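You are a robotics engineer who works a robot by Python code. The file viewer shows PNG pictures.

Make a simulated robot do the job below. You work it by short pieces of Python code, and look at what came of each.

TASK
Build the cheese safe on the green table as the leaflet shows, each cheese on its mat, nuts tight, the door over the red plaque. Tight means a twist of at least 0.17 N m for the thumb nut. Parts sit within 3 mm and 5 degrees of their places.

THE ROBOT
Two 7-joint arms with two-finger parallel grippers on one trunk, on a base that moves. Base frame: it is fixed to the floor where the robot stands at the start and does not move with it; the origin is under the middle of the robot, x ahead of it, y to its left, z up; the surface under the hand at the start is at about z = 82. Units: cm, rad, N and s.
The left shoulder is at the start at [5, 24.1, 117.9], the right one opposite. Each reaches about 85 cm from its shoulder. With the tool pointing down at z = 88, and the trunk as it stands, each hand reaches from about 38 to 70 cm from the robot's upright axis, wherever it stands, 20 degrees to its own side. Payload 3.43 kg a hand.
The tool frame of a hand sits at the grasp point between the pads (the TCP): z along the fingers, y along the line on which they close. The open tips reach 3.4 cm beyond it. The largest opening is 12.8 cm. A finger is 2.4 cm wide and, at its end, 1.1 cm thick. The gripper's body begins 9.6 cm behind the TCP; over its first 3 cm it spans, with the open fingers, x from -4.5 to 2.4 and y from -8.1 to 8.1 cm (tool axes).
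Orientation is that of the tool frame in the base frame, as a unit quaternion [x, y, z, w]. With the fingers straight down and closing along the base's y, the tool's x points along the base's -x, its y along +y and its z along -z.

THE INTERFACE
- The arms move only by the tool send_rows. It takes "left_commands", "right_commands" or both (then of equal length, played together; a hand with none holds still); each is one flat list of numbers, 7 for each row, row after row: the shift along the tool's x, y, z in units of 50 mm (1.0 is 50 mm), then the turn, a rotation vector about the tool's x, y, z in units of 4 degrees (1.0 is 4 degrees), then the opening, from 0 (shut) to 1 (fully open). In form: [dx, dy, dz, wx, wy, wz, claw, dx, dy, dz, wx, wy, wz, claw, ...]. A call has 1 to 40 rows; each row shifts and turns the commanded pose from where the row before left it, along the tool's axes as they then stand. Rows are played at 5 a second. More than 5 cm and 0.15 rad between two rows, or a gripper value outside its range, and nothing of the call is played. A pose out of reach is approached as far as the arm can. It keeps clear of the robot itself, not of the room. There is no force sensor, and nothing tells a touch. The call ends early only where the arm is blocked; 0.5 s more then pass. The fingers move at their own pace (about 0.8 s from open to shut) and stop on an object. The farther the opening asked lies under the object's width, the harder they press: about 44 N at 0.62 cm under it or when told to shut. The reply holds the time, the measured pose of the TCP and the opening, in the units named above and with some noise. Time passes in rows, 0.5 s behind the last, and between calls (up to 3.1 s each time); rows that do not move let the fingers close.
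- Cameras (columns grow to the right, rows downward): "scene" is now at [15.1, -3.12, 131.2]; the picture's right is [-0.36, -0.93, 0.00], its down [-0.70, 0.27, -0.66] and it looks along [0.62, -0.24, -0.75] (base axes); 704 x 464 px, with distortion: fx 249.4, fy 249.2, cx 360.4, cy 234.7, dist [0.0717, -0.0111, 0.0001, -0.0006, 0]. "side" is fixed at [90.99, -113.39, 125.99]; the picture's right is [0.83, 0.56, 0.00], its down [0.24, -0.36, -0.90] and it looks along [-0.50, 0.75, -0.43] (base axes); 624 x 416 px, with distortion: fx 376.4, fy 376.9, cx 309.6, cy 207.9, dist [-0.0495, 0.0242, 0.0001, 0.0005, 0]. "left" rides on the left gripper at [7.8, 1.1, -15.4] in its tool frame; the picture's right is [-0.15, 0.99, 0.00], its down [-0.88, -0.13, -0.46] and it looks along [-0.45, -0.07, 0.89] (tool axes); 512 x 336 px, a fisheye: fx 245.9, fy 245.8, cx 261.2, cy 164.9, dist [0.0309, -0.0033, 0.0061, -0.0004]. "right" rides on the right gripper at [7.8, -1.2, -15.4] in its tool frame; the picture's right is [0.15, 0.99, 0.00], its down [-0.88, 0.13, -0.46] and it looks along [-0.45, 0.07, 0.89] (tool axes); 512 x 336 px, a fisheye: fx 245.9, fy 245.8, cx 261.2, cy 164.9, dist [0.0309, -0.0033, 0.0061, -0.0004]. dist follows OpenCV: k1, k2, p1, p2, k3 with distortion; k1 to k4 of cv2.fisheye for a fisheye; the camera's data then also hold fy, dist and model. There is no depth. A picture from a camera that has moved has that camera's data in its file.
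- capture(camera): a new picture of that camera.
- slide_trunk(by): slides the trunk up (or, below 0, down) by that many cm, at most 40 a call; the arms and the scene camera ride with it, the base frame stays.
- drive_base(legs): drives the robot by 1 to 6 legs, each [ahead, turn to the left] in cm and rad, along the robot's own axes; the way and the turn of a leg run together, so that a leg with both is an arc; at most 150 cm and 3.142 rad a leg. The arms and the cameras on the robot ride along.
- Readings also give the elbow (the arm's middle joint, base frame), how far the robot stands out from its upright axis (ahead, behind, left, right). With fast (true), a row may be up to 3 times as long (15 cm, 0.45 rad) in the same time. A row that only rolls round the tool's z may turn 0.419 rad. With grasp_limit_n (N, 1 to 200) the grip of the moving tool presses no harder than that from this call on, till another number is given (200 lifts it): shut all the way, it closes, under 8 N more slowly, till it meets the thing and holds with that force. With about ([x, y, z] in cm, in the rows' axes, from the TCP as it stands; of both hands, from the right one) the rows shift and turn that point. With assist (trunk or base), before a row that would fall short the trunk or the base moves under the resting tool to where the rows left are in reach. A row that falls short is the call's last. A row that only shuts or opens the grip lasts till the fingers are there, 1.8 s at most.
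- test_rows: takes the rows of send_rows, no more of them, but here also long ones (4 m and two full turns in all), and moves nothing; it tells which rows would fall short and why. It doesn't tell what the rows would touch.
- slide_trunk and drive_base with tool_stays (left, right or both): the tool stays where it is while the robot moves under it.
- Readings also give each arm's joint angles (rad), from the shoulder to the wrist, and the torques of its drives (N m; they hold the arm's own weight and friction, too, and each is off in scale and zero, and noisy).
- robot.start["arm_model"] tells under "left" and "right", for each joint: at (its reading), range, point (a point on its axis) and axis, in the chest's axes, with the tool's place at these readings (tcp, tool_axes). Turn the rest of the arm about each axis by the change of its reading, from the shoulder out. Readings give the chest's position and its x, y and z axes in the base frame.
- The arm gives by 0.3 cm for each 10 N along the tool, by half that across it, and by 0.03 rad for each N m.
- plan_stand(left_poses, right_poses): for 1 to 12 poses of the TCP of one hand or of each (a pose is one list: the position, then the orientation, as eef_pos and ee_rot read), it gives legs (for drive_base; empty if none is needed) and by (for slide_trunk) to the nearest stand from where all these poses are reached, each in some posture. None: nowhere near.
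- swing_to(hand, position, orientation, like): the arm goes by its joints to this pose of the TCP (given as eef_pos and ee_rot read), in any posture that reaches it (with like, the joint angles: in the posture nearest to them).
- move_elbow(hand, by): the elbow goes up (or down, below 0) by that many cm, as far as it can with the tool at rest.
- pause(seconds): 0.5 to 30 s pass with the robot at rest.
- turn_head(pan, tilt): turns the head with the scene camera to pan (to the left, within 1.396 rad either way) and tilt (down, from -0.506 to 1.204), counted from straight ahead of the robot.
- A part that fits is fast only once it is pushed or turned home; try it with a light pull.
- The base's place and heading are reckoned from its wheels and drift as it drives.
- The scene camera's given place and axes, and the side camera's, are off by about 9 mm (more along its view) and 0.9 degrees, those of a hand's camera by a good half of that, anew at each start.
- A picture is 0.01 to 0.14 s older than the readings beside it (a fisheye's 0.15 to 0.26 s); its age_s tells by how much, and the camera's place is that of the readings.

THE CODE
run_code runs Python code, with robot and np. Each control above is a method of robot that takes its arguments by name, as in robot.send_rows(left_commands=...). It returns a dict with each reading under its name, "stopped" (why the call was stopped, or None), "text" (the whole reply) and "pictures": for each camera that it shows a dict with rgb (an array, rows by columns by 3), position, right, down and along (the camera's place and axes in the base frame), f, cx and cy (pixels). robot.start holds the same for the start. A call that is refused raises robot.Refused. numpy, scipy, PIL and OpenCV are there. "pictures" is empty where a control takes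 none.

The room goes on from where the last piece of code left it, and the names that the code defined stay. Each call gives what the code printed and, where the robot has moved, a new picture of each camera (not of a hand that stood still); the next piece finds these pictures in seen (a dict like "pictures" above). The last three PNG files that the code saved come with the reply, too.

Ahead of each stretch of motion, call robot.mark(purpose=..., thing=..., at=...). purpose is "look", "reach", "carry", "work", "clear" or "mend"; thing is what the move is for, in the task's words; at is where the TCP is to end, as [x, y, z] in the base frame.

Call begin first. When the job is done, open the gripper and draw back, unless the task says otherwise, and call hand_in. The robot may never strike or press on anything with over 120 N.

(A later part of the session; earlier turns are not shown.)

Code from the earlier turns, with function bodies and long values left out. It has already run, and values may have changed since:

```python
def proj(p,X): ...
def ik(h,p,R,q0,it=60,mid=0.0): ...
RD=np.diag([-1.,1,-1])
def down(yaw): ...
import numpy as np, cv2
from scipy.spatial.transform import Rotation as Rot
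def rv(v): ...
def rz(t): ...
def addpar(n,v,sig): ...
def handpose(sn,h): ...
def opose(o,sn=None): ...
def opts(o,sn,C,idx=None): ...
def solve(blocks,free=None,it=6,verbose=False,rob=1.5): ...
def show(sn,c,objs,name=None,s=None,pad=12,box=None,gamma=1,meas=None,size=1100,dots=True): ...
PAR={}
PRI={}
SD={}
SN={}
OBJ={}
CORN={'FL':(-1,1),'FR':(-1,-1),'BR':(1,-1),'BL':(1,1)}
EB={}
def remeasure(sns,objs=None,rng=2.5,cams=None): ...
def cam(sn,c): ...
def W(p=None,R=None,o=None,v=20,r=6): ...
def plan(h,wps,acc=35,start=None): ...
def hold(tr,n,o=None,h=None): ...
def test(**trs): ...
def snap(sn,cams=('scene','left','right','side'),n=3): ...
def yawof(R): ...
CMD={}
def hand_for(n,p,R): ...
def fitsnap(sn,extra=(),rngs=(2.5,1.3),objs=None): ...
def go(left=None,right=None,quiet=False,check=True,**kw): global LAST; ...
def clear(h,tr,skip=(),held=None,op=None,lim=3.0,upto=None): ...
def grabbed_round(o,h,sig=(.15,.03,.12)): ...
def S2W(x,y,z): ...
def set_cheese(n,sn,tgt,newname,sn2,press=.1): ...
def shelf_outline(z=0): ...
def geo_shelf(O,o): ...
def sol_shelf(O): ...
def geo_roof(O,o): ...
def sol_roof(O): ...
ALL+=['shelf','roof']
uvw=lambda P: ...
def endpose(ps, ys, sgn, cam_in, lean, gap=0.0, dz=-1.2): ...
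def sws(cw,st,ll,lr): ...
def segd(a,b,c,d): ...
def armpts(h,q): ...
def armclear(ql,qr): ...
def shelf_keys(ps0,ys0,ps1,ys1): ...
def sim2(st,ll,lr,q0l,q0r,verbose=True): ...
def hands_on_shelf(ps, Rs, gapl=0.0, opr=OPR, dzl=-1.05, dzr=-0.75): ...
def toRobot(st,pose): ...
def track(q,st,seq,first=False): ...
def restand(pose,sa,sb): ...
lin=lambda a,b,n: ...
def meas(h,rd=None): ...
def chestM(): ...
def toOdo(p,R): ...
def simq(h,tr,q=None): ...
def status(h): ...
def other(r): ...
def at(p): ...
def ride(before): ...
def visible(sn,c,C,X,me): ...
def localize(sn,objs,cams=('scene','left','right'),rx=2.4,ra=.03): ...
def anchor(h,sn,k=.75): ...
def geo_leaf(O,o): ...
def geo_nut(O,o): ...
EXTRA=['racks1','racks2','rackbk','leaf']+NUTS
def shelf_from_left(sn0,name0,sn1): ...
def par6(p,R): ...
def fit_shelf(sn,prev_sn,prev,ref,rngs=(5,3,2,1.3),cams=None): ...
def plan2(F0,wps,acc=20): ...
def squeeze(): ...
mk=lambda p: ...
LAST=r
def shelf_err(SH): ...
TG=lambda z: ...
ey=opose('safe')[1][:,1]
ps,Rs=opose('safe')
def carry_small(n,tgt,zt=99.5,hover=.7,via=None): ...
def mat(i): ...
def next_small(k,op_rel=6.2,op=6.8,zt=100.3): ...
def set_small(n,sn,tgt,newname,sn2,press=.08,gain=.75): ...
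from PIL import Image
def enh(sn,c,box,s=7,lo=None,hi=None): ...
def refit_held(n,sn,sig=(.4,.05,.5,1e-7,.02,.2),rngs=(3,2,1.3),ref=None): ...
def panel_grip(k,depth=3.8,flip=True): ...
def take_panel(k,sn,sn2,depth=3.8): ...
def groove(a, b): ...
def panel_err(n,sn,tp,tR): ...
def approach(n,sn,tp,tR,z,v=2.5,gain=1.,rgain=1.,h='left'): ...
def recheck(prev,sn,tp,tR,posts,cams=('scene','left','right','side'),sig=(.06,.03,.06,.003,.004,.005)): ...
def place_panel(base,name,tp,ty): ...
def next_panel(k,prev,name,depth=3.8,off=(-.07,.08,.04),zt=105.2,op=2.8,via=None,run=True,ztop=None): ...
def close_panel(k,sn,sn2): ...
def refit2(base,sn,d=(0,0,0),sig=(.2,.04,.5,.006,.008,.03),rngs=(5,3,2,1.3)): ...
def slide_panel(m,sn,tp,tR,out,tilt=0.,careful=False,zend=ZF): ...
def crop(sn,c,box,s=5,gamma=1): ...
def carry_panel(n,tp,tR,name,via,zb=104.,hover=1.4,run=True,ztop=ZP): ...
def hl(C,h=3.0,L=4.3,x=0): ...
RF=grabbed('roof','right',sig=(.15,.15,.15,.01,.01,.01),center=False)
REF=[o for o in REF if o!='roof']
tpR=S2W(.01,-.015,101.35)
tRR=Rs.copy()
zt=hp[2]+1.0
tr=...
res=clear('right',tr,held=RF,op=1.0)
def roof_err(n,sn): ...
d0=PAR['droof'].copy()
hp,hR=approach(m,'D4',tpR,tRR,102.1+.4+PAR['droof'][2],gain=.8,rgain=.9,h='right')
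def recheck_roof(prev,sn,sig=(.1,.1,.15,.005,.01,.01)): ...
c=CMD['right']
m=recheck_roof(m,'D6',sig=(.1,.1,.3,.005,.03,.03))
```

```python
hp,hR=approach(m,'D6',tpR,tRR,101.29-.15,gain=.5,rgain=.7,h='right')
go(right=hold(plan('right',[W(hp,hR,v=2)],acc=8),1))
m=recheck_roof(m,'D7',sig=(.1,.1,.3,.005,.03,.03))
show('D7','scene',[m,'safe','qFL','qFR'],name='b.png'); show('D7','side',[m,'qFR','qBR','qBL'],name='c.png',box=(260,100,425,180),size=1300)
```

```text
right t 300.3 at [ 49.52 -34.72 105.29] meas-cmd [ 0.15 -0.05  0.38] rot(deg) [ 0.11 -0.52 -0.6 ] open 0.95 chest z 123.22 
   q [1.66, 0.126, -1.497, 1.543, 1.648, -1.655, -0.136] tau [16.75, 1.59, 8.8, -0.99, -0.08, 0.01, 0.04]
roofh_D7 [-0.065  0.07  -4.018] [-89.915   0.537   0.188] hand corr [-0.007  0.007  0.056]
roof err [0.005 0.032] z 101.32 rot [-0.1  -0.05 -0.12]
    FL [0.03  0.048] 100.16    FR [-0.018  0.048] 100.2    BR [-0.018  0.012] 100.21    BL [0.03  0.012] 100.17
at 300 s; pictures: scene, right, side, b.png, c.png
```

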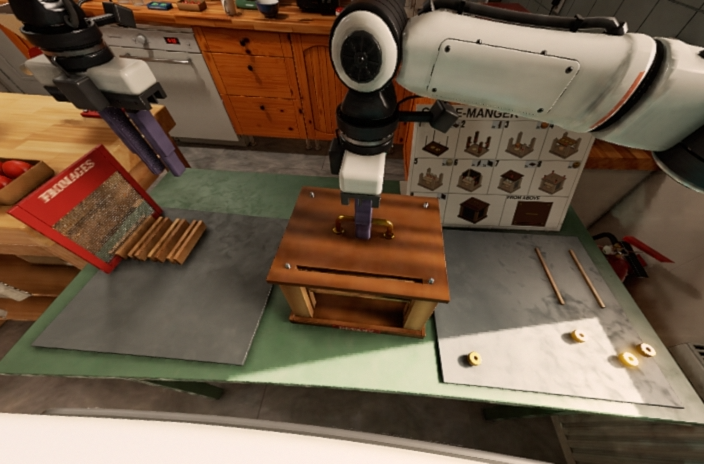

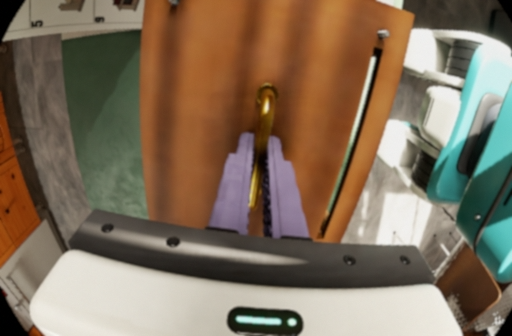

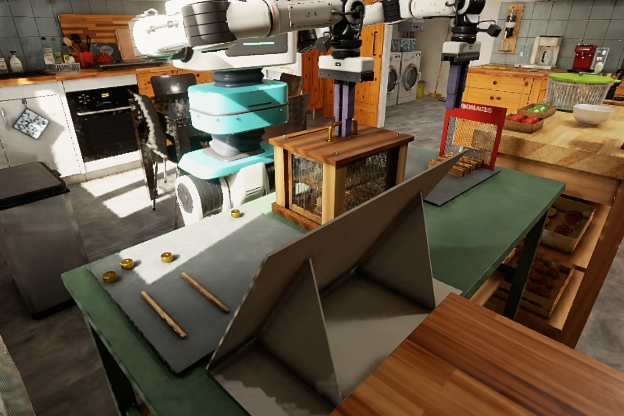

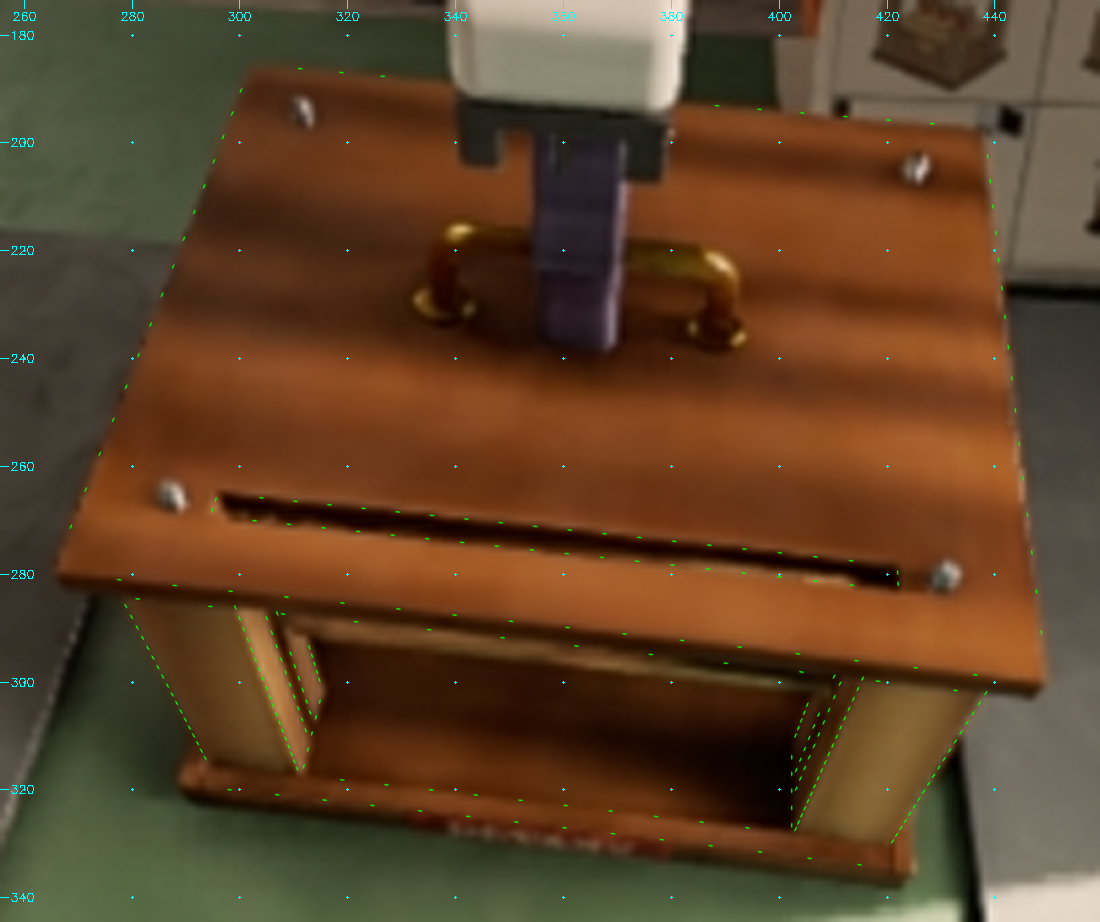

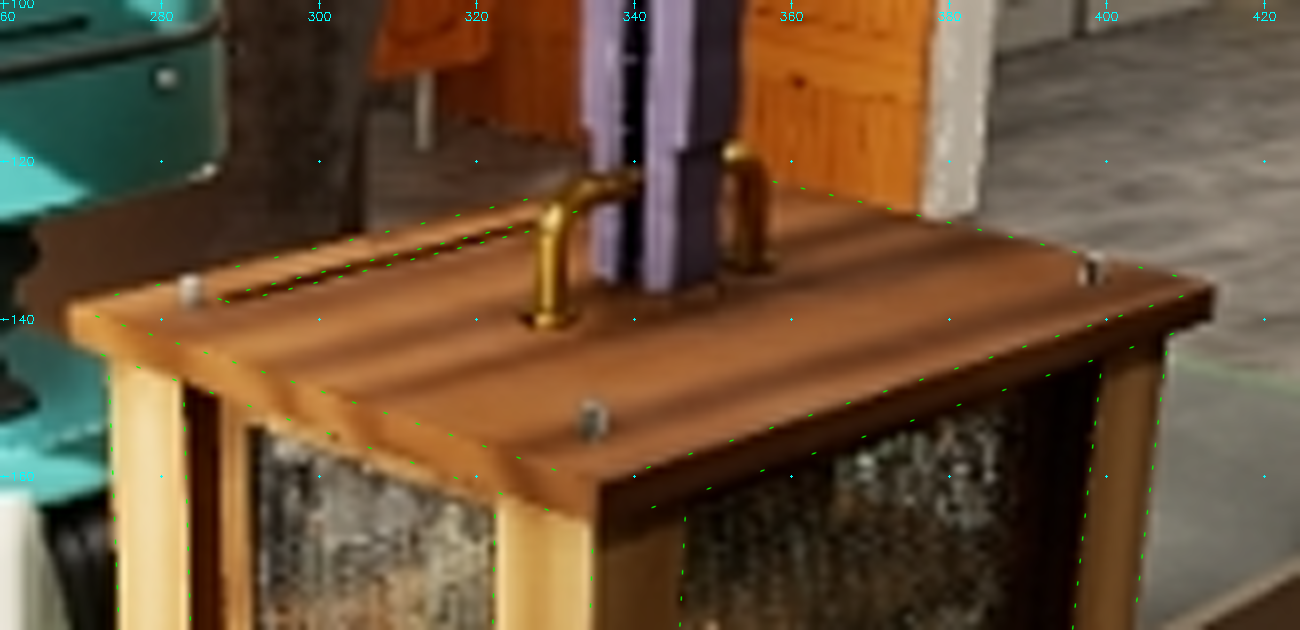

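```python
O=dict(OBJ[RF]); O.pop('held'); O.pop('G'); O['par']=['roofP']+O['par'][1:]; p_,R_=opose(m,'D7'); addpar('roofP',par6(p_,R_)[:4],[.05,.05,.1,.003]); OBJ['roofP']=O; ALL[ALL.index(RF)]='roofP'; REF.append('roofP')
print(PAR['dnut'],PRI['dnut'],[ (k,PAR[k]) for k in('n1','n2','n3','n4')],PRI['n1'],OBJ['n1']['nearw'])
rows=[]
for s_,c_ in(('B8','right'),('B7','left'),('D7','side'),('D7','scene'),('D2','right')):
    ims=[]
    for k in('n1','n2','n3','n4'):
        C=cam(s_,c_); uv=proj(C,np.array([PAR[k][:3]+[0,0,.7]]))[0].round().astype(int); im=np.zeros((240,240,3),np.uint8)
        if 15<=uv[0]<C['rgb'].shape[1]-15 and 15<=uv[1]<C['rgb'].shape[0]-15: im=crop(s_,c_,(uv[0]-15,uv[1]-15,uv[0]+15,uv[1]+15),8)
        ims.append(im)
    rows.append(np.vstack(ims))
Image.fromarray(np.hstack(rows)).save('a.png')
```

```text
[1.2  1.35 0.35] (array([1.2 , 1.35, 0.35]), array([0.2, 0.3, 0.1])) [('n1', array([ 30.979, -54.41 ,  82.64 ])), ('n2', array([ 33.295, -76.444,  82.837])), ('n3', array([ 28.705, -82.491,  82.843])), ('n4', array([ 29.978, -86.763,  82.917]))] (array([ 30.979, -54.41 ,  82.64 ]), array([0.3, 0.3, 0.3])) 0.5
at 300 s; pictures: a.png
```

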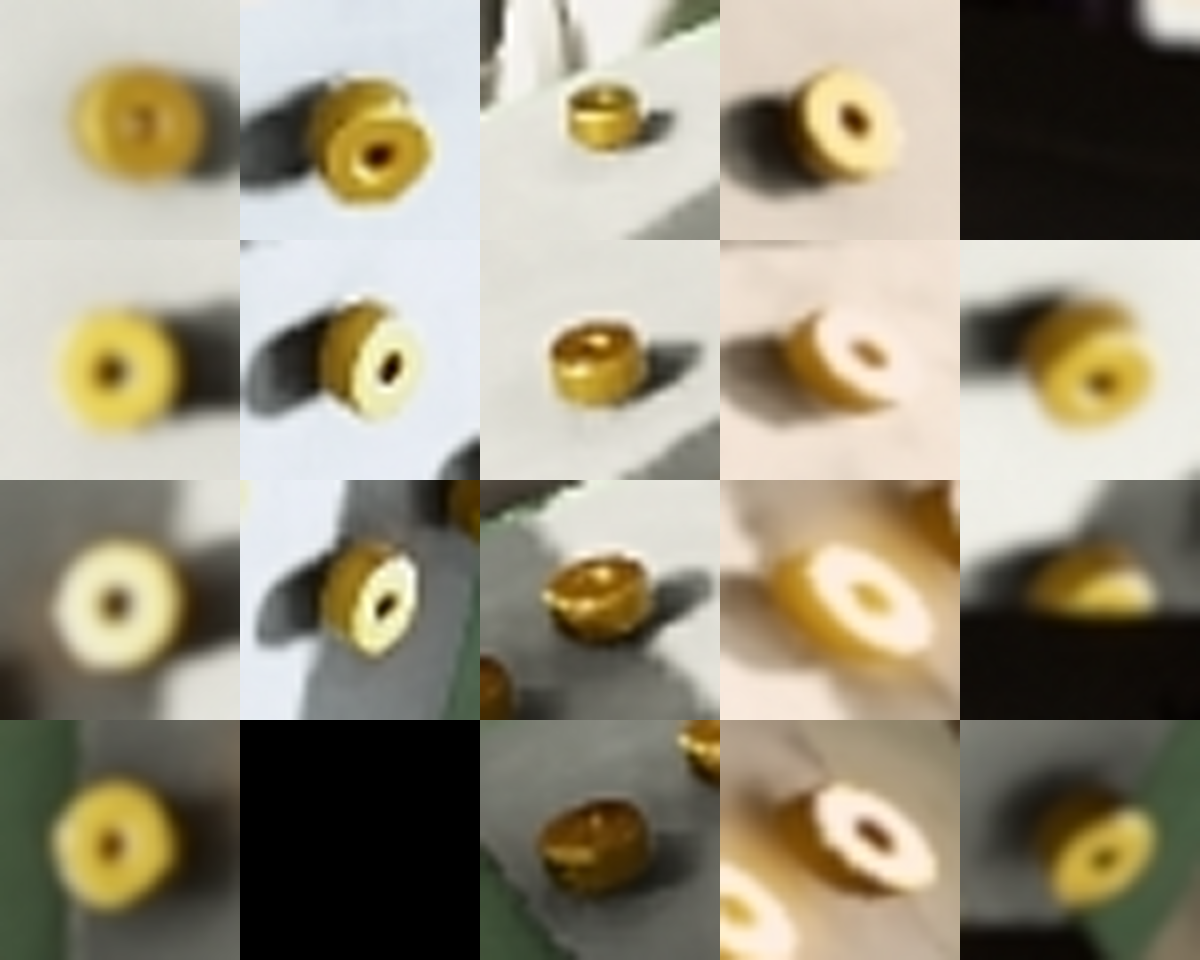

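```python
NUTS=['n1','n2','n3','n4']; use=['t','B3','B7','B8','C7','D2','D7']
for k in NUTS: PAR[k][2]=82.72; PRI[k][0][2]=82.72; PRI[k][1][2]=.08; EXTRA.remove(k); ALL.append(k)
for s_ in use: SN[s_]['objs']=list(dict.fromkeys(SN[s_]['objs']+NUTS))
for rg in(3,2,1.3):
    remeasure(use,NUTS,rng=rg); solve([b for b in EB.values() if b['o'] in NUTS],free=lambda n:n in NUTS+['dnut'],it=5,verbose=True)
print(PAR['dnut'],[(k,PAR[k],SD[k]) for k in NUTS])
ims=[]
def ov(sn,c,objs,p,half=15,s=8):
    C=cam(sn,c); uv=proj(C,np.array([p]))[0].round().astype(int); b=(max(uv[0]-half,0),max(uv[1]-half,0),uv[0]+half,uv[1]+half); im=crop(sn,c,b,s).copy()
    for o in objs:
        X,T=opts(o,sn,C); v=visible(sn,c,C,X,o)
        for q in proj(C,X[v]): cv2.circle(im,tuple(int(round(x)) for x in (q-b[:2]+.5)*s),1,(0,255,0),-1)
    out=np.zeros((2*half*s,2*half*s,3),np.uint8); out[:im.shape[0],:im.shape[1]]=im; return out
Image.fromarray(np.hstack([np.vstack([ov(s_,c_,[k],PAR[k]+[0,0,.7]) for k in NUTS]) for s_,c_ in(('B8','right'),('D7','side'),('D7','scene'))])).save('a.png')
```

```text
solve: N 15 rms 1.724 its 5
solve: N 15 rms 1.451 its 5
solve: N 15 rms 1.246 its 5
[1.087 1.111 0.282] [('n1', array([ 30.975, -54.359,  83.062]), array([0.005, 0.005, 0.01 ])), ('n2', array([ 33.333, -76.514,  83.09 ]), array([0.005, 0.005, 0.008])), ('n3', array([ 28.75 , -82.577,  83.008]), array([0.004, 0.005, 0.008])), ('n4', array([ 30.005, -86.929,  83.055]), array([0.004, 0.005, 0.008]))]
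at 300 s; pictures: a.png
```

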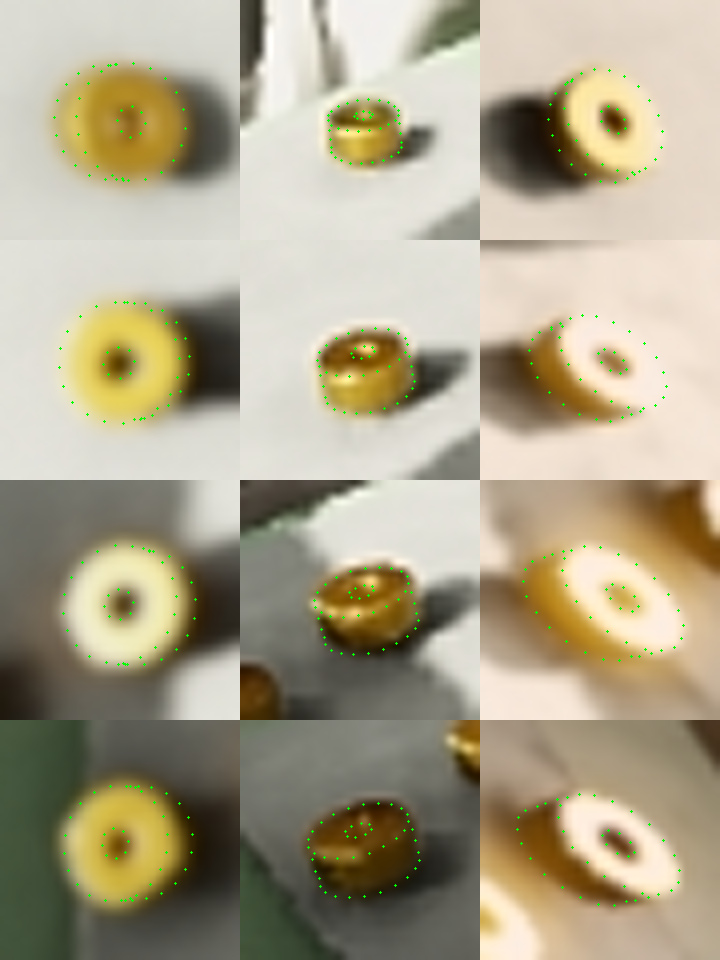

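```python
ZM=82.70; ZNT=84.17
c=CMD['right']; dz=.25; rel=(c[0]+[0,0,dz],c[1],3.6); CMD['right']=rel
gn=np.r_[PAR['n1'][:2],ZM+.38+3.4]
yn=80
tr=plan('right',[W(np.r_[c[0][:2],111],r=2,v=14),W(S2W(-2,-21,110),down(yn),r=5,v=20),W(S2W(-7.5,-25.5,92),r=4),W(gn+[0,0,3.2],r=1.8,v=14),W(gn,v=6)]); q=simq('right',tr); res=clear('right',tr); print(test(right=tr)); CMD['right']=c
print(np.array([np.r_[t[0],yawof(t[1])] for t in tr]).round(1)[::2])
```

```text
sim right rows 18 maxerr 0.00 margins [1.21 0.52 0.77 0.14 1.07 0.27 2.61] end [ 1.27  0.97 -1.79  2.35  1.11 -1.37 -0.17]
 clearances [(('fing', 'roofP'), (0.8, 0)), (('fing', 'n1'), (0.8, 17))]
every row is in reach
[[ 49.4 -34.7 105.8  77.7]
 [ 49.2 -35.2 110.6  77.8]
 [ 46.9 -42.5 110.6  78.6]
 [ 44.5 -49.9 110.2  79.4]
 [ 41.7 -55.4 106.3  80. ]
 [ 39.1 -56.8  99.1  80. ]
 [ 36.  -57.3  92.4  80. ]
 [ 31.7 -54.9  89.9  80. ]
 [ 31.  -54.4  87.1  80. ]]
at 300 s; pictures: scene, side
```

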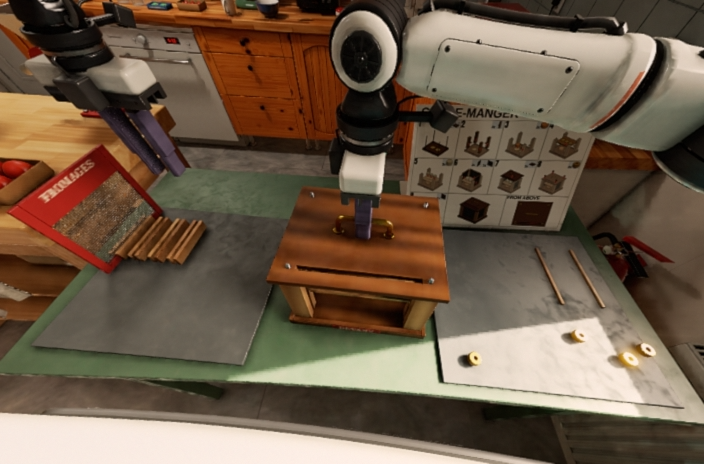

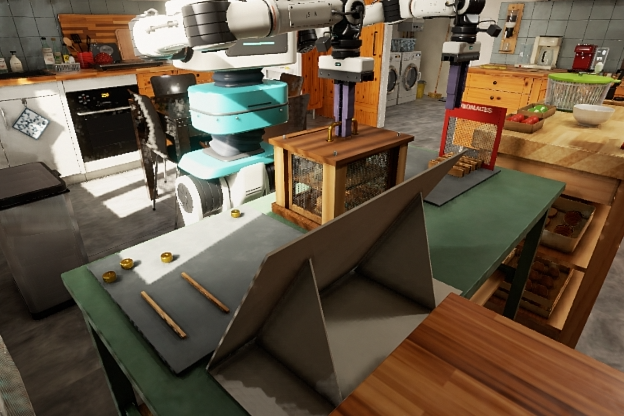

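```python
robot.mark(purpose='clear',thing='roof',at=at(np.r_[c[0][:2],111])); go(right=[rel],quiet=True)
robot.mark(purpose='reach',thing='thumb nut',at=at(gn)); go(right=hold(tr,1),check=False,grasp_limit_n=25)
snap('E1',n=3); fitsnap('E1',['n1','roofP']); hp,hR=handpose('E1','right'); print(PAR['roofP'],PAR['n1'],(hR@RD).T@(PAR['n1']-hp),'off',hp-CMD['right'][0])
show('E1','right',['n1'],name='a.png',size=700); show('E1','scene',['roofP','n1'],name='b.png')
```

```text
right t 305.0 at [ 31.02 -53.99  86.5 ] meas-cmd [0.04 0.37 0.02] rot(deg) [ 0.23 -0.48 -0.44] open 3.61 chest z 122.39 
   q [1.203, 0.981, -1.696, 2.367, 1.108, -1.417, -0.169] tau [8.83, 3.15, 6.07, 1.11, -0.06, 0.07, -0.08]
[ 49.479 -34.76  101.321  -0.22 ] [ 30.974 -54.357  83.064] [-0.251  0.038 -3.408] off [ 0.057  0.231 -0.007]
at 305 s; pictures: scene, right, side, a.png, b.png
```

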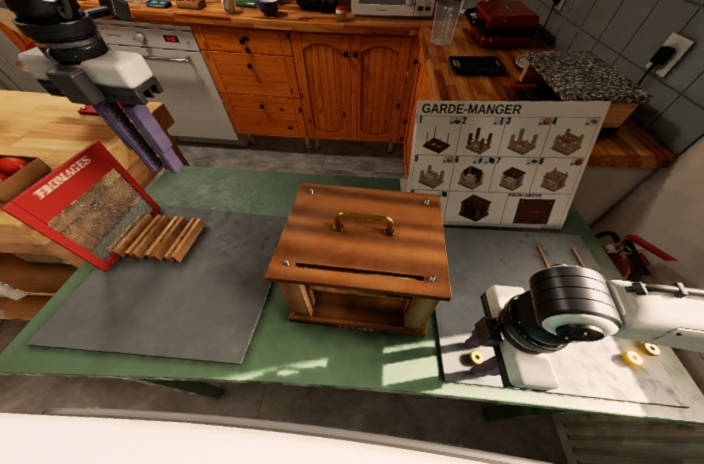

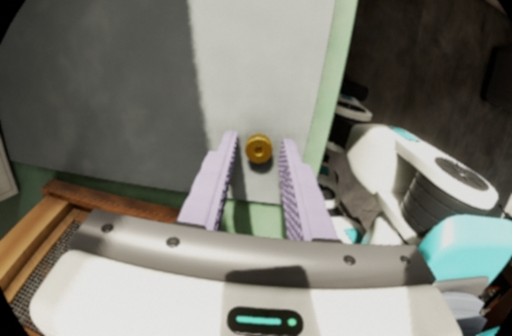

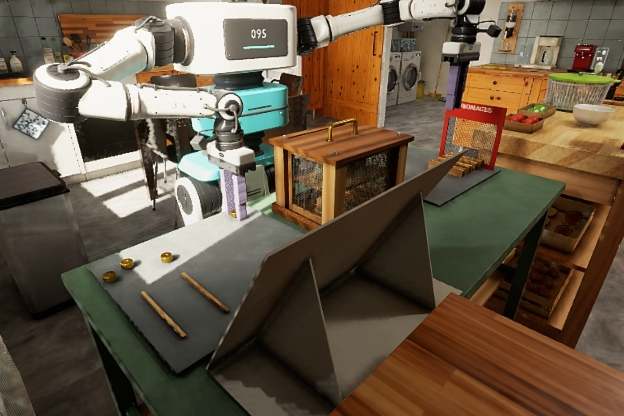

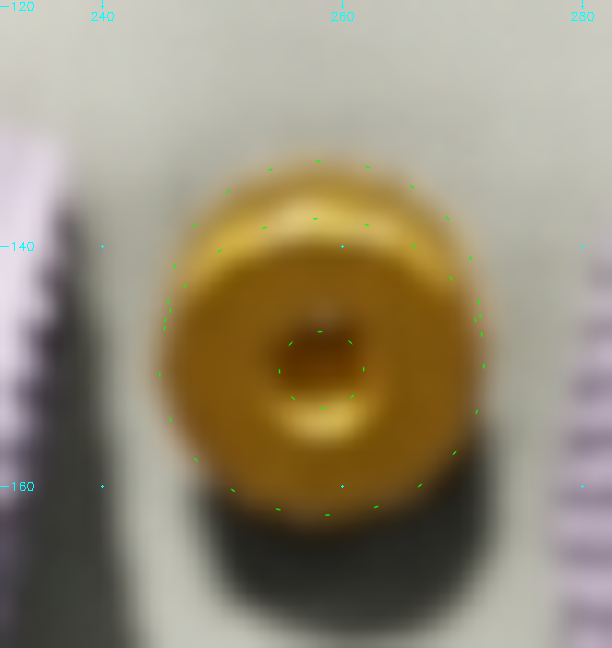

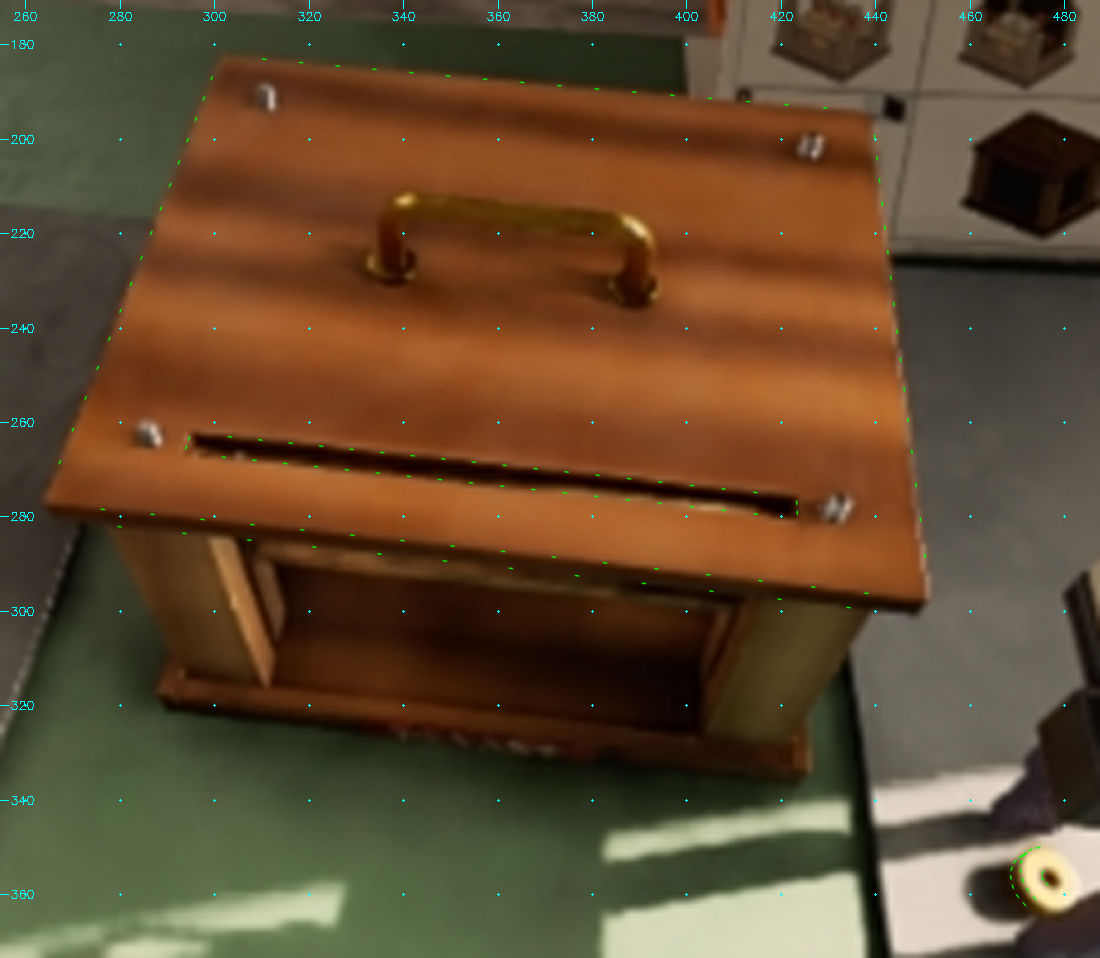

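```python
def grip_nut(k,sn,sn2):
    hp,hR=handpose(sn,'right'); c=CMD['right']; d=PAR[k]+[0,0,3.4]-hp; d[2]=np.clip(d[2],-.15,.15)
    rows=[(c[0]+d*.85,c[1],c[2])] if np.linalg.norm(d[:2])>.1 else []
    go(right=hold(rows,2,o=0,h='right')); assert 1.8<LAST['right_opening']<2.6
    n=grabbed_round(k,'right',sig=(.2,.03,.15)); snap(sn2,cams=('scene','right','side'),n=3); fitsnap(sn2,[n]); print(n,PAR[n][:3]); return n
N1=grip_nut('n1','E1','E2')
show('E2','right',[N1],name='a.png',size=600)
def rod(k,z): sx,sy=CORN[k]; return S2W(sx*8.305+.01,sy*11.32-.015,z)
def yaw_for_j7(p,j7,q=None,y0=None):
    # tool yaw (deg, unwrapped) that gives this joint-7 angle at p
    o,Rc=chestM(); q=np.array(LAST['right_joint angles']); y0=yawof(CMD['right'][1]) if y0 is None else y0; p0=CMD['right'][0]
    for t in np.linspace(0,1,12): q,ep,er=ik('right',Rc.T@(p0+(p-p0)*t+[0,0,0]-o),Rc.T@down(y0),q,10,mid=.01)
    return y0+np.degrees(q[6]-j7),q
print(yaw_for_j7(rod('FR',106),-2.7))
```

```text
right t 306.6 at [ 31.04 -54.23  86.5 ] meas-cmd [0.12 0.32 0.03] rot(deg) [ 0.25 -0.24 -0.44] open 2.16 chest z 122.39 
   q [1.203, 0.988, -1.696, 2.365, 1.114, -1.415, -0.178] tau [9.24, 2.57, 6.31, 0.92, -0.01, 0.0, -0.03]
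in hand before squeeze [-0.15   0.059 -3.435]
n1h [-0.021  0.015 -3.346]
(np.float64(233.5321785214441), array([ 1.669,  0.526, -1.421,  2.098,  1.746, -1.699, -0.02 ]))
at 307 s; pictures: scene, right, side, a.png
```

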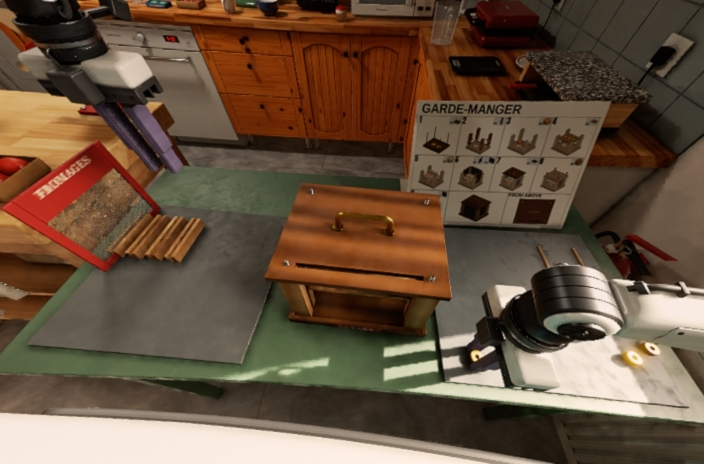

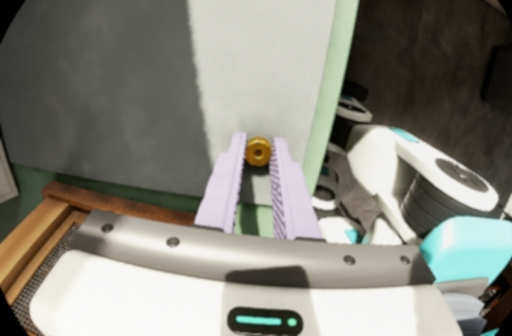

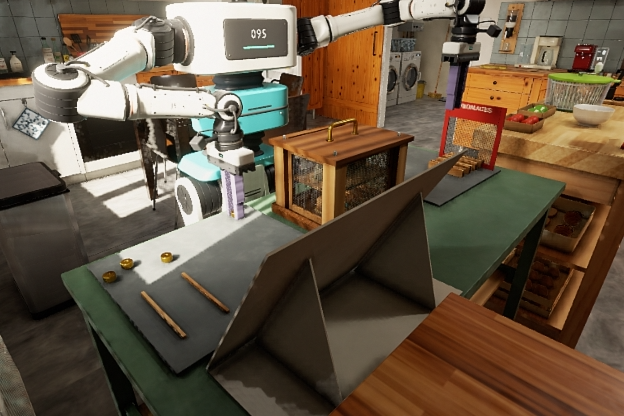

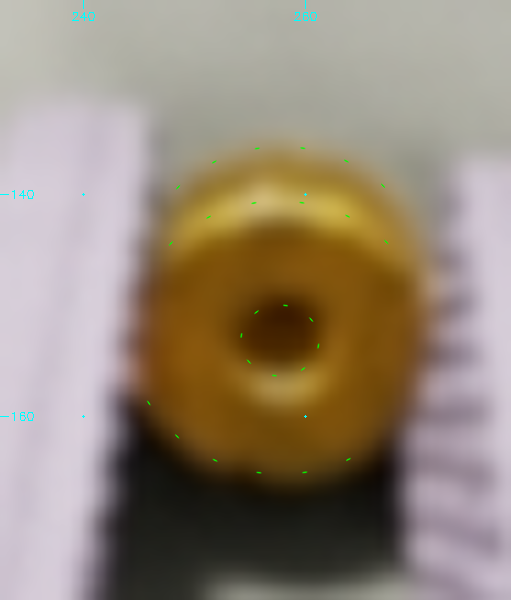

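```python
LN=3.8; ZTIP=102.1; ZRF=101.32
y1=233.; c=CMD['right']; y0=yawof(c[1]); hv=rod('FR',ZTIP+.8+LN)-[.05,.1,.1]
tr=plan('right',[W(c[0]+[0,0,3],r=1.8,v=10),W(S2W(-7.5,-25.5,93),down(y0+15),r=4,v=15),W(S2W(-7,-22,108.3),down(y0+95),r=4,v=15),W(np.r_[hv[:2],108.3],down(y1),r=1,v=15),W(hv,v=5)],acc=25); q=simq('right',tr); res=clear('right',tr,held=N1,op=2.2)
assert all(v[0]>.7 for v in res.values())
robot.mark(purpose='carry',thing='thumb nut',at=at(hv-[0,0,.8])); go(right=hold(tr,2))
def nut_err(n,sn,k):
    p,R=opose(n,sn); e=p-rod(k,p[2]); hp,hR=handpose(sn,'right'); print('nut err',e[:2].round(3),'hand z',hp[2].round(2),'meas z',meas('right')[0][2].round(2),'tilt',np.degrees(np.cross([0,0,-1],hR[:,2]))[:2].round(2),'nut z',p[2].round(2)); return e
def renut(base,sn,k,sig=(.1,.03,.2,1e-7,1e-7,1e-7),n=3):
    snap(sn,n=n); m=refit_held(base,sn,sig=sig,rngs=(2.5,1.3)); return m,nut_err(m,sn,k)
m,e=renut(N1,'E3','FR')
show('E3','right',[m,'roofP','rods'],name='a.png'); Image.fromarray(np.hstack([ov('E3',c_,[m,'rods'],rod('FR',102.7),half=20,s=10) for c_ in('scene','side','right')])).save('b.png')
```

```text
sim right rows 25 maxerr 0.00 margins [1.23 0.93 0.88 0.12 1.04 0.26 0.3 ] end [ 1.71  0.53 -1.44  2.1   1.78 -1.68 -2.7 ]
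 clearances [(('fing', 'rods'), (1.4, 24)), (('held', 'rods'), (1.4, 24)), (('fing', 'roofP'), (1.9, 24)), (('held', 'roofP'), (1.9, 24))]
right t 312.1 at [ 38.89 -44.03 106.69] meas-cmd [0.04 0.1  0.09] rot(deg) [ 0.29 -0.27 -0.48] open 2.16 chest z 122.62 
   q [1.627, 0.52, -1.363, 2.1, 1.73, -1.742, -2.672] tau [13.01, 1.21, 7.96, -1.03, 0.03, 0.12, -0.01]
n1h_E3 [ 0.002  0.051 -3.326] [0. 0. 0.] hand corr [-0.042  0.04  -0.013]
nut err [0.026 0.015] hand z 106.65 meas z 106.69 tilt [ 0.34 -0.23] nut z 103.32
at 312 s; pictures: scene, right, side, a.png, b.png
```

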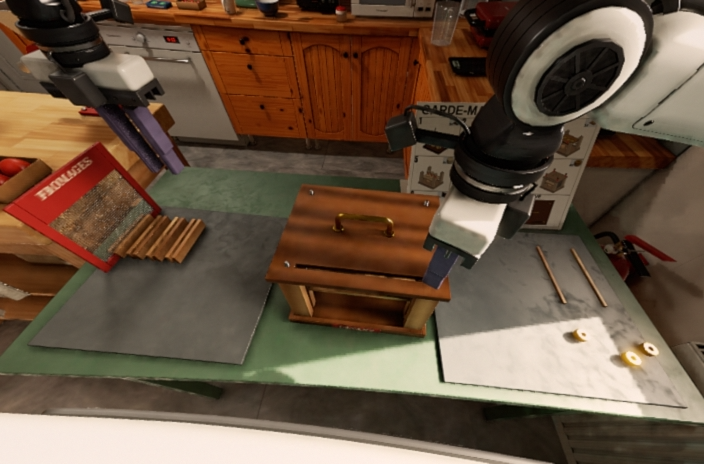

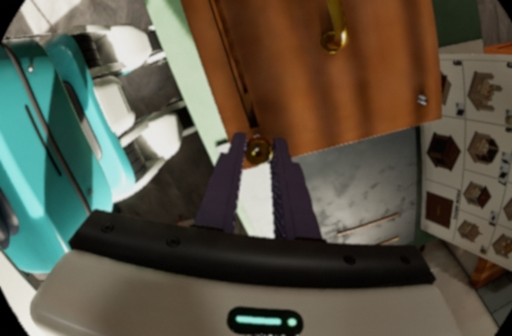

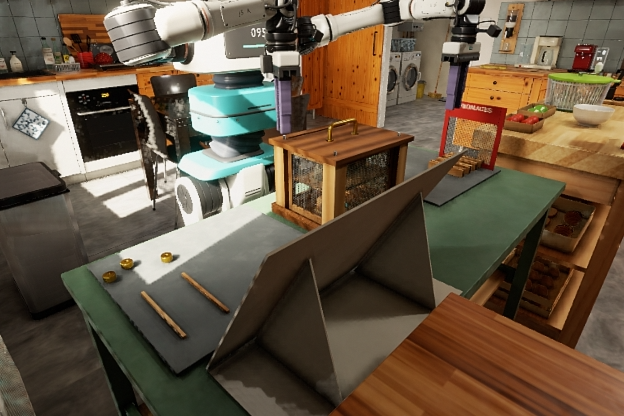

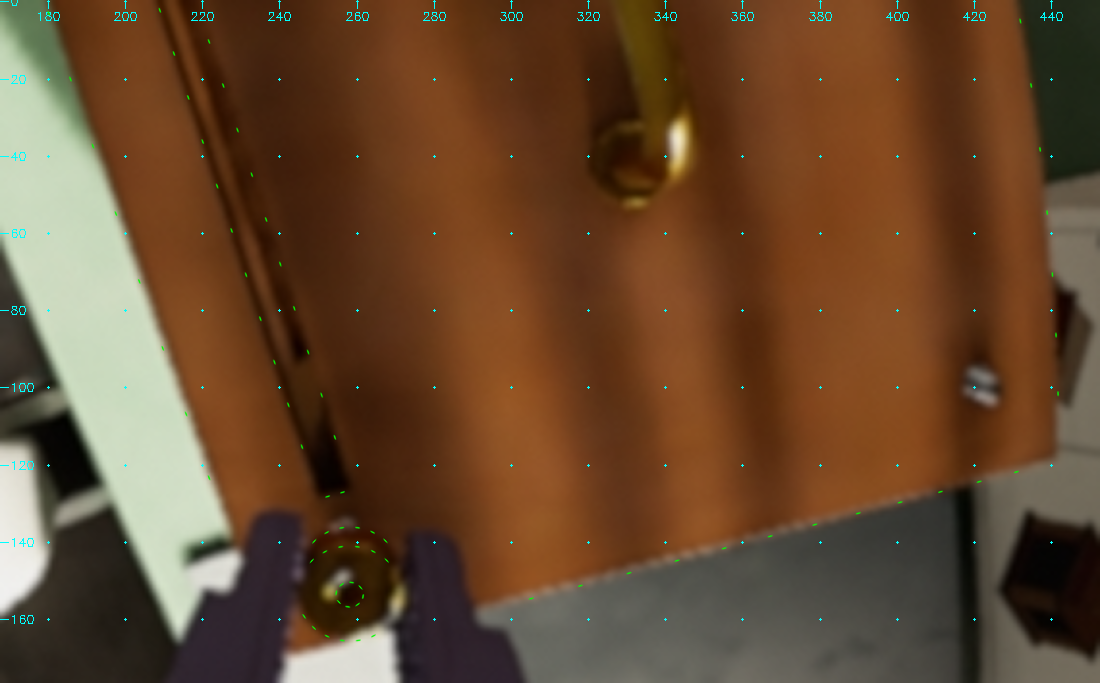

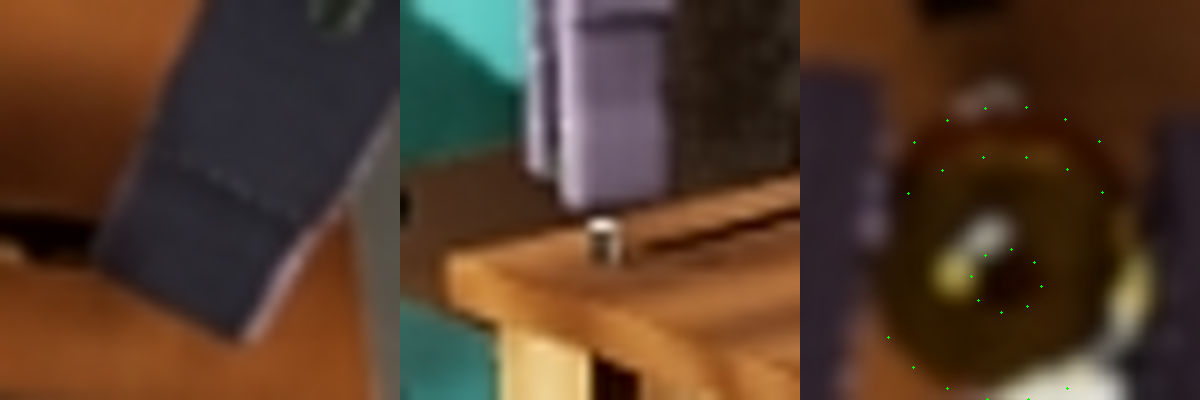

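```python
def tau(n=8):
    T=[]
    for i in range(n):
        r=robot.capture(camera='right'); T.append(r['right_joint torques'] if 'right_joint torques' in r else [np.nan]*7)
    T=np.array(T,float); return T.mean(0),T.std(0)
print(tau())
hp,hR=handpose('E3','right'); c=CMD['right']; lev=rv(-.8*np.cross([0,0,-1],hR[:,2]))
go(right=hold(plan('right',[W(c[0]-np.r_[e[:2]*.6,hp[2]-105.6],lev@c[1],v=1.5)],acc=8),1))
print(tau())
m,e=renut(N1,'E4','FR')
Image.fromarray(np.hstack([ov('E4',c_,[m,'rods'],rod('FR',102.7),half=20,s=10) for c_ in('scene','side','right')])).save('b.png')
```

```text
(array([nan, nan, nan, nan, nan, nan, nan]), array([nan, nan, nan, nan, nan, nan, nan]))
right t 313.5 at [ 38.84 -44.04 105.61] meas-cmd [0.01 0.1  0.07] rot(deg) [ 0.21 -0.32  0.  ] open 2.09 chest z 122.62 
   q [1.607, 0.518, -1.381, 2.107, 1.703, -1.733, -2.677] tau [13.49, 1.6, 7.66, -1.62, -0.3, -1.09, -0.02]
(array([nan, nan, nan, nan, nan, nan, nan]), array([nan, nan, nan, nan, nan, nan, nan]))
n1h_E4 [-0.09   0.055 -3.295] [0. 0. 0.] hand corr [-0.024  0.059  0.037]
nut err [0.035 0.096] hand z 105.64 meas z 105.61 tilt [ 0.02 -0.11] nut z 102.35
at 314 s; pictures: scene, right, side, b.png
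```

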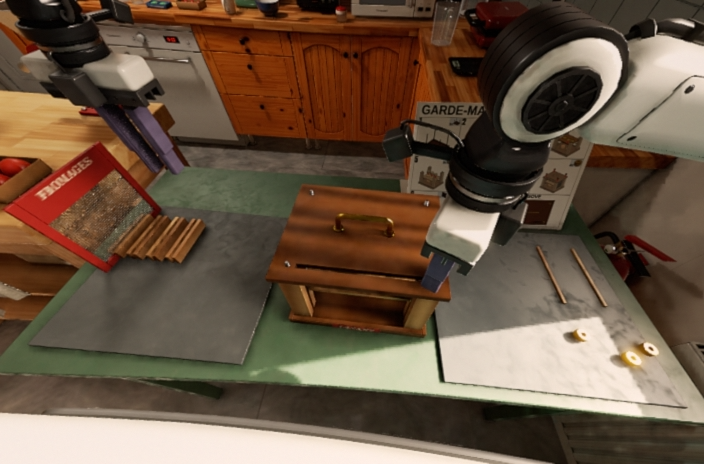

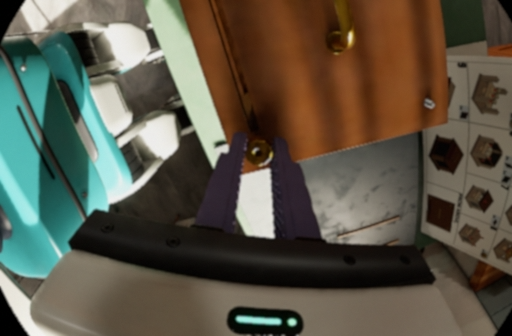

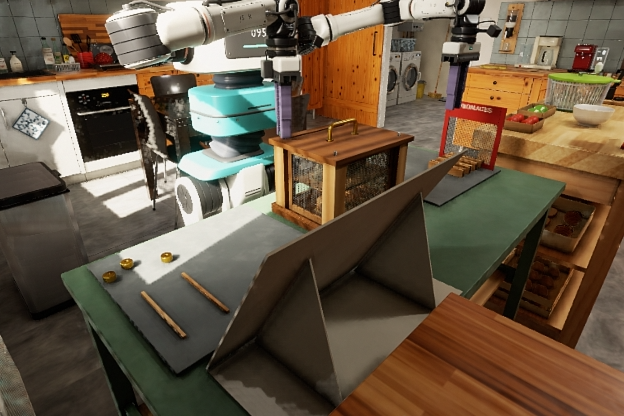

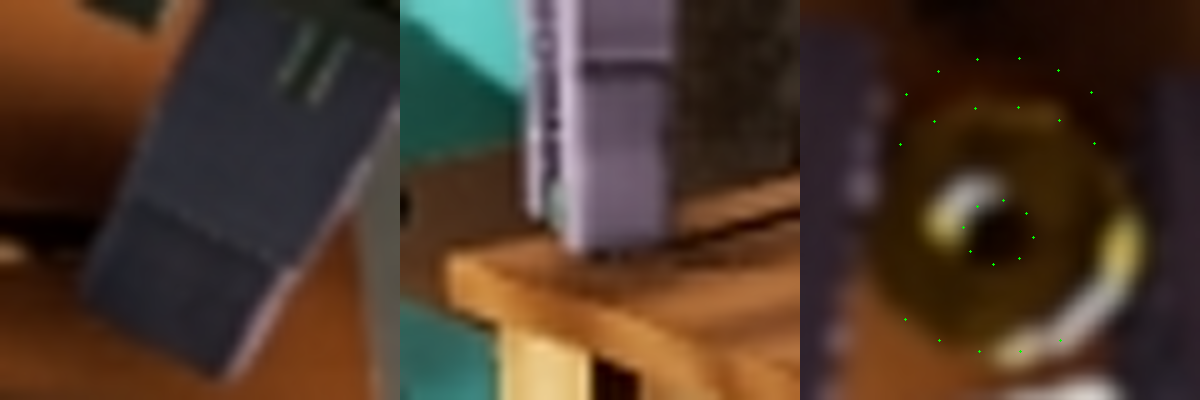

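```python
c=CMD['right']
go(right=hold(plan('right',[W(c[0]-[0,0,.22],v=1)],acc=8),1))
m,e=renut(N1,'E5','FR')
Image.fromarray(np.hstack([ov('E5',c_,[m,'rods'],rod('FR',102.7),half=20,s=10) for c_ in('scene','side','right')])).save('b.png')
print(robot.capture(camera='right').keys())
```

```text
right t 314.4 at [ 38.83 -44.04 105.61] meas-cmd [-0.    0.1   0.28] rot(deg) [ 0.19 -0.4  -0.05] open 2.08 chest z 122.63 
   q [1.606, 0.518, -1.381, 2.107, 1.702, -1.733, -2.677] tau [11.62, 1.39, 5.98, -1.28, -0.22, -0.73, 0.1]
n1h_E5 [-0.062  0.046 -3.283] [0. 0. 0.] hand corr [-0.075 -0.043  0.016]
nut err [-0.051 -0.024] hand z 105.62 meas z 105.61 tilt [-0.03 -0.13] nut z 102.34
dict_keys(['stopped', 'text', 'taken', 'pictures'])
at 314 s; pictures: scene, side, b.png
```

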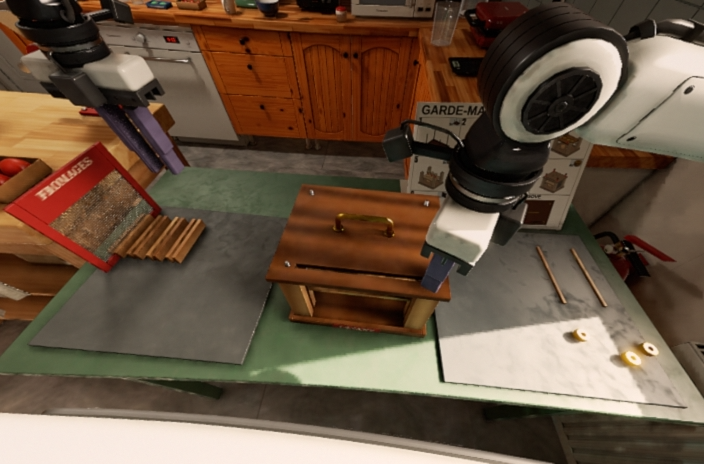

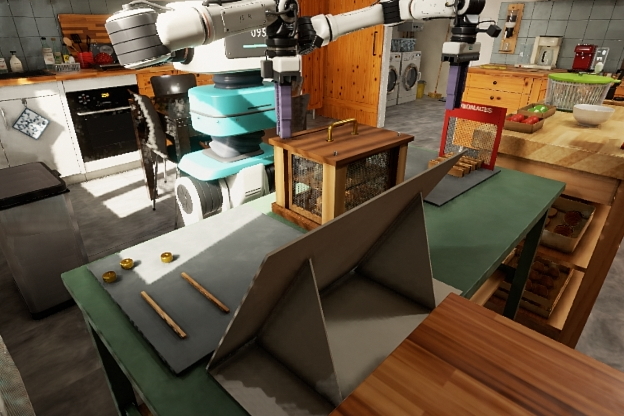

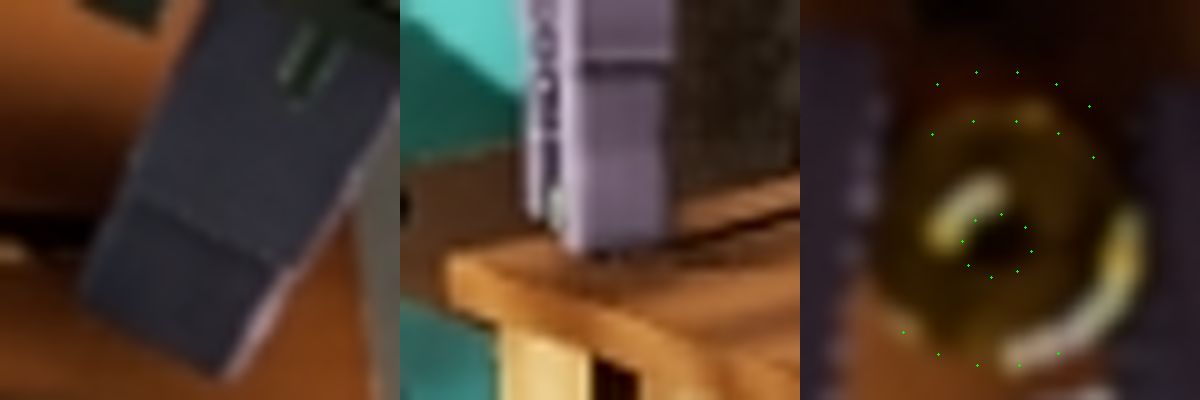

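```python
def roll(ang,start=None,o=None,step=.41):
    p,R,op=start or CMD['right']; n=int(np.ceil(abs(ang)/step)); return [(p,R@rz(ang*(i+1)/n),op if o is None else o) for i in range(n)]
robot.mark(purpose='work',thing='thumb nut',at=at(rod('FR',105.1)))
j7=LAST['right_joint angles'][6]
go(right=roll(2.65-j7),check=False)
m,e=renut(N1,'E6','FR')
Image.fromarray(np.hstack([ov('E6',c_,[m,'rods'],rod('FR',102.7),half=20,s=10) for c_ in('scene','side','right')])).save('b.png')
```

```text
right t 317.5 at [ 38.9  -44.08 105.43] meas-cmd [0.07 0.06 0.1 ] rot(deg) [-0.05 -0.25 -0.52] open 2.07 chest z 122.59 
   q [1.894, 0.524, -1.679, 2.103, 1.838, -1.484, 2.608] tau [12.19, 0.26, 6.14, -1.34, -0.02, -0.17, 0.07]
n1h_E6 [-0.038 -0.003 -3.317] [0. 0. 0.] hand corr [-0.038 -0.042 -0.043]
nut err [-0.024 -0.069] hand z 105.4 meas z 105.43 tilt [-0.3  -0.08] nut z 102.09
at 317 s; pictures: scene, right, side, b.png
```

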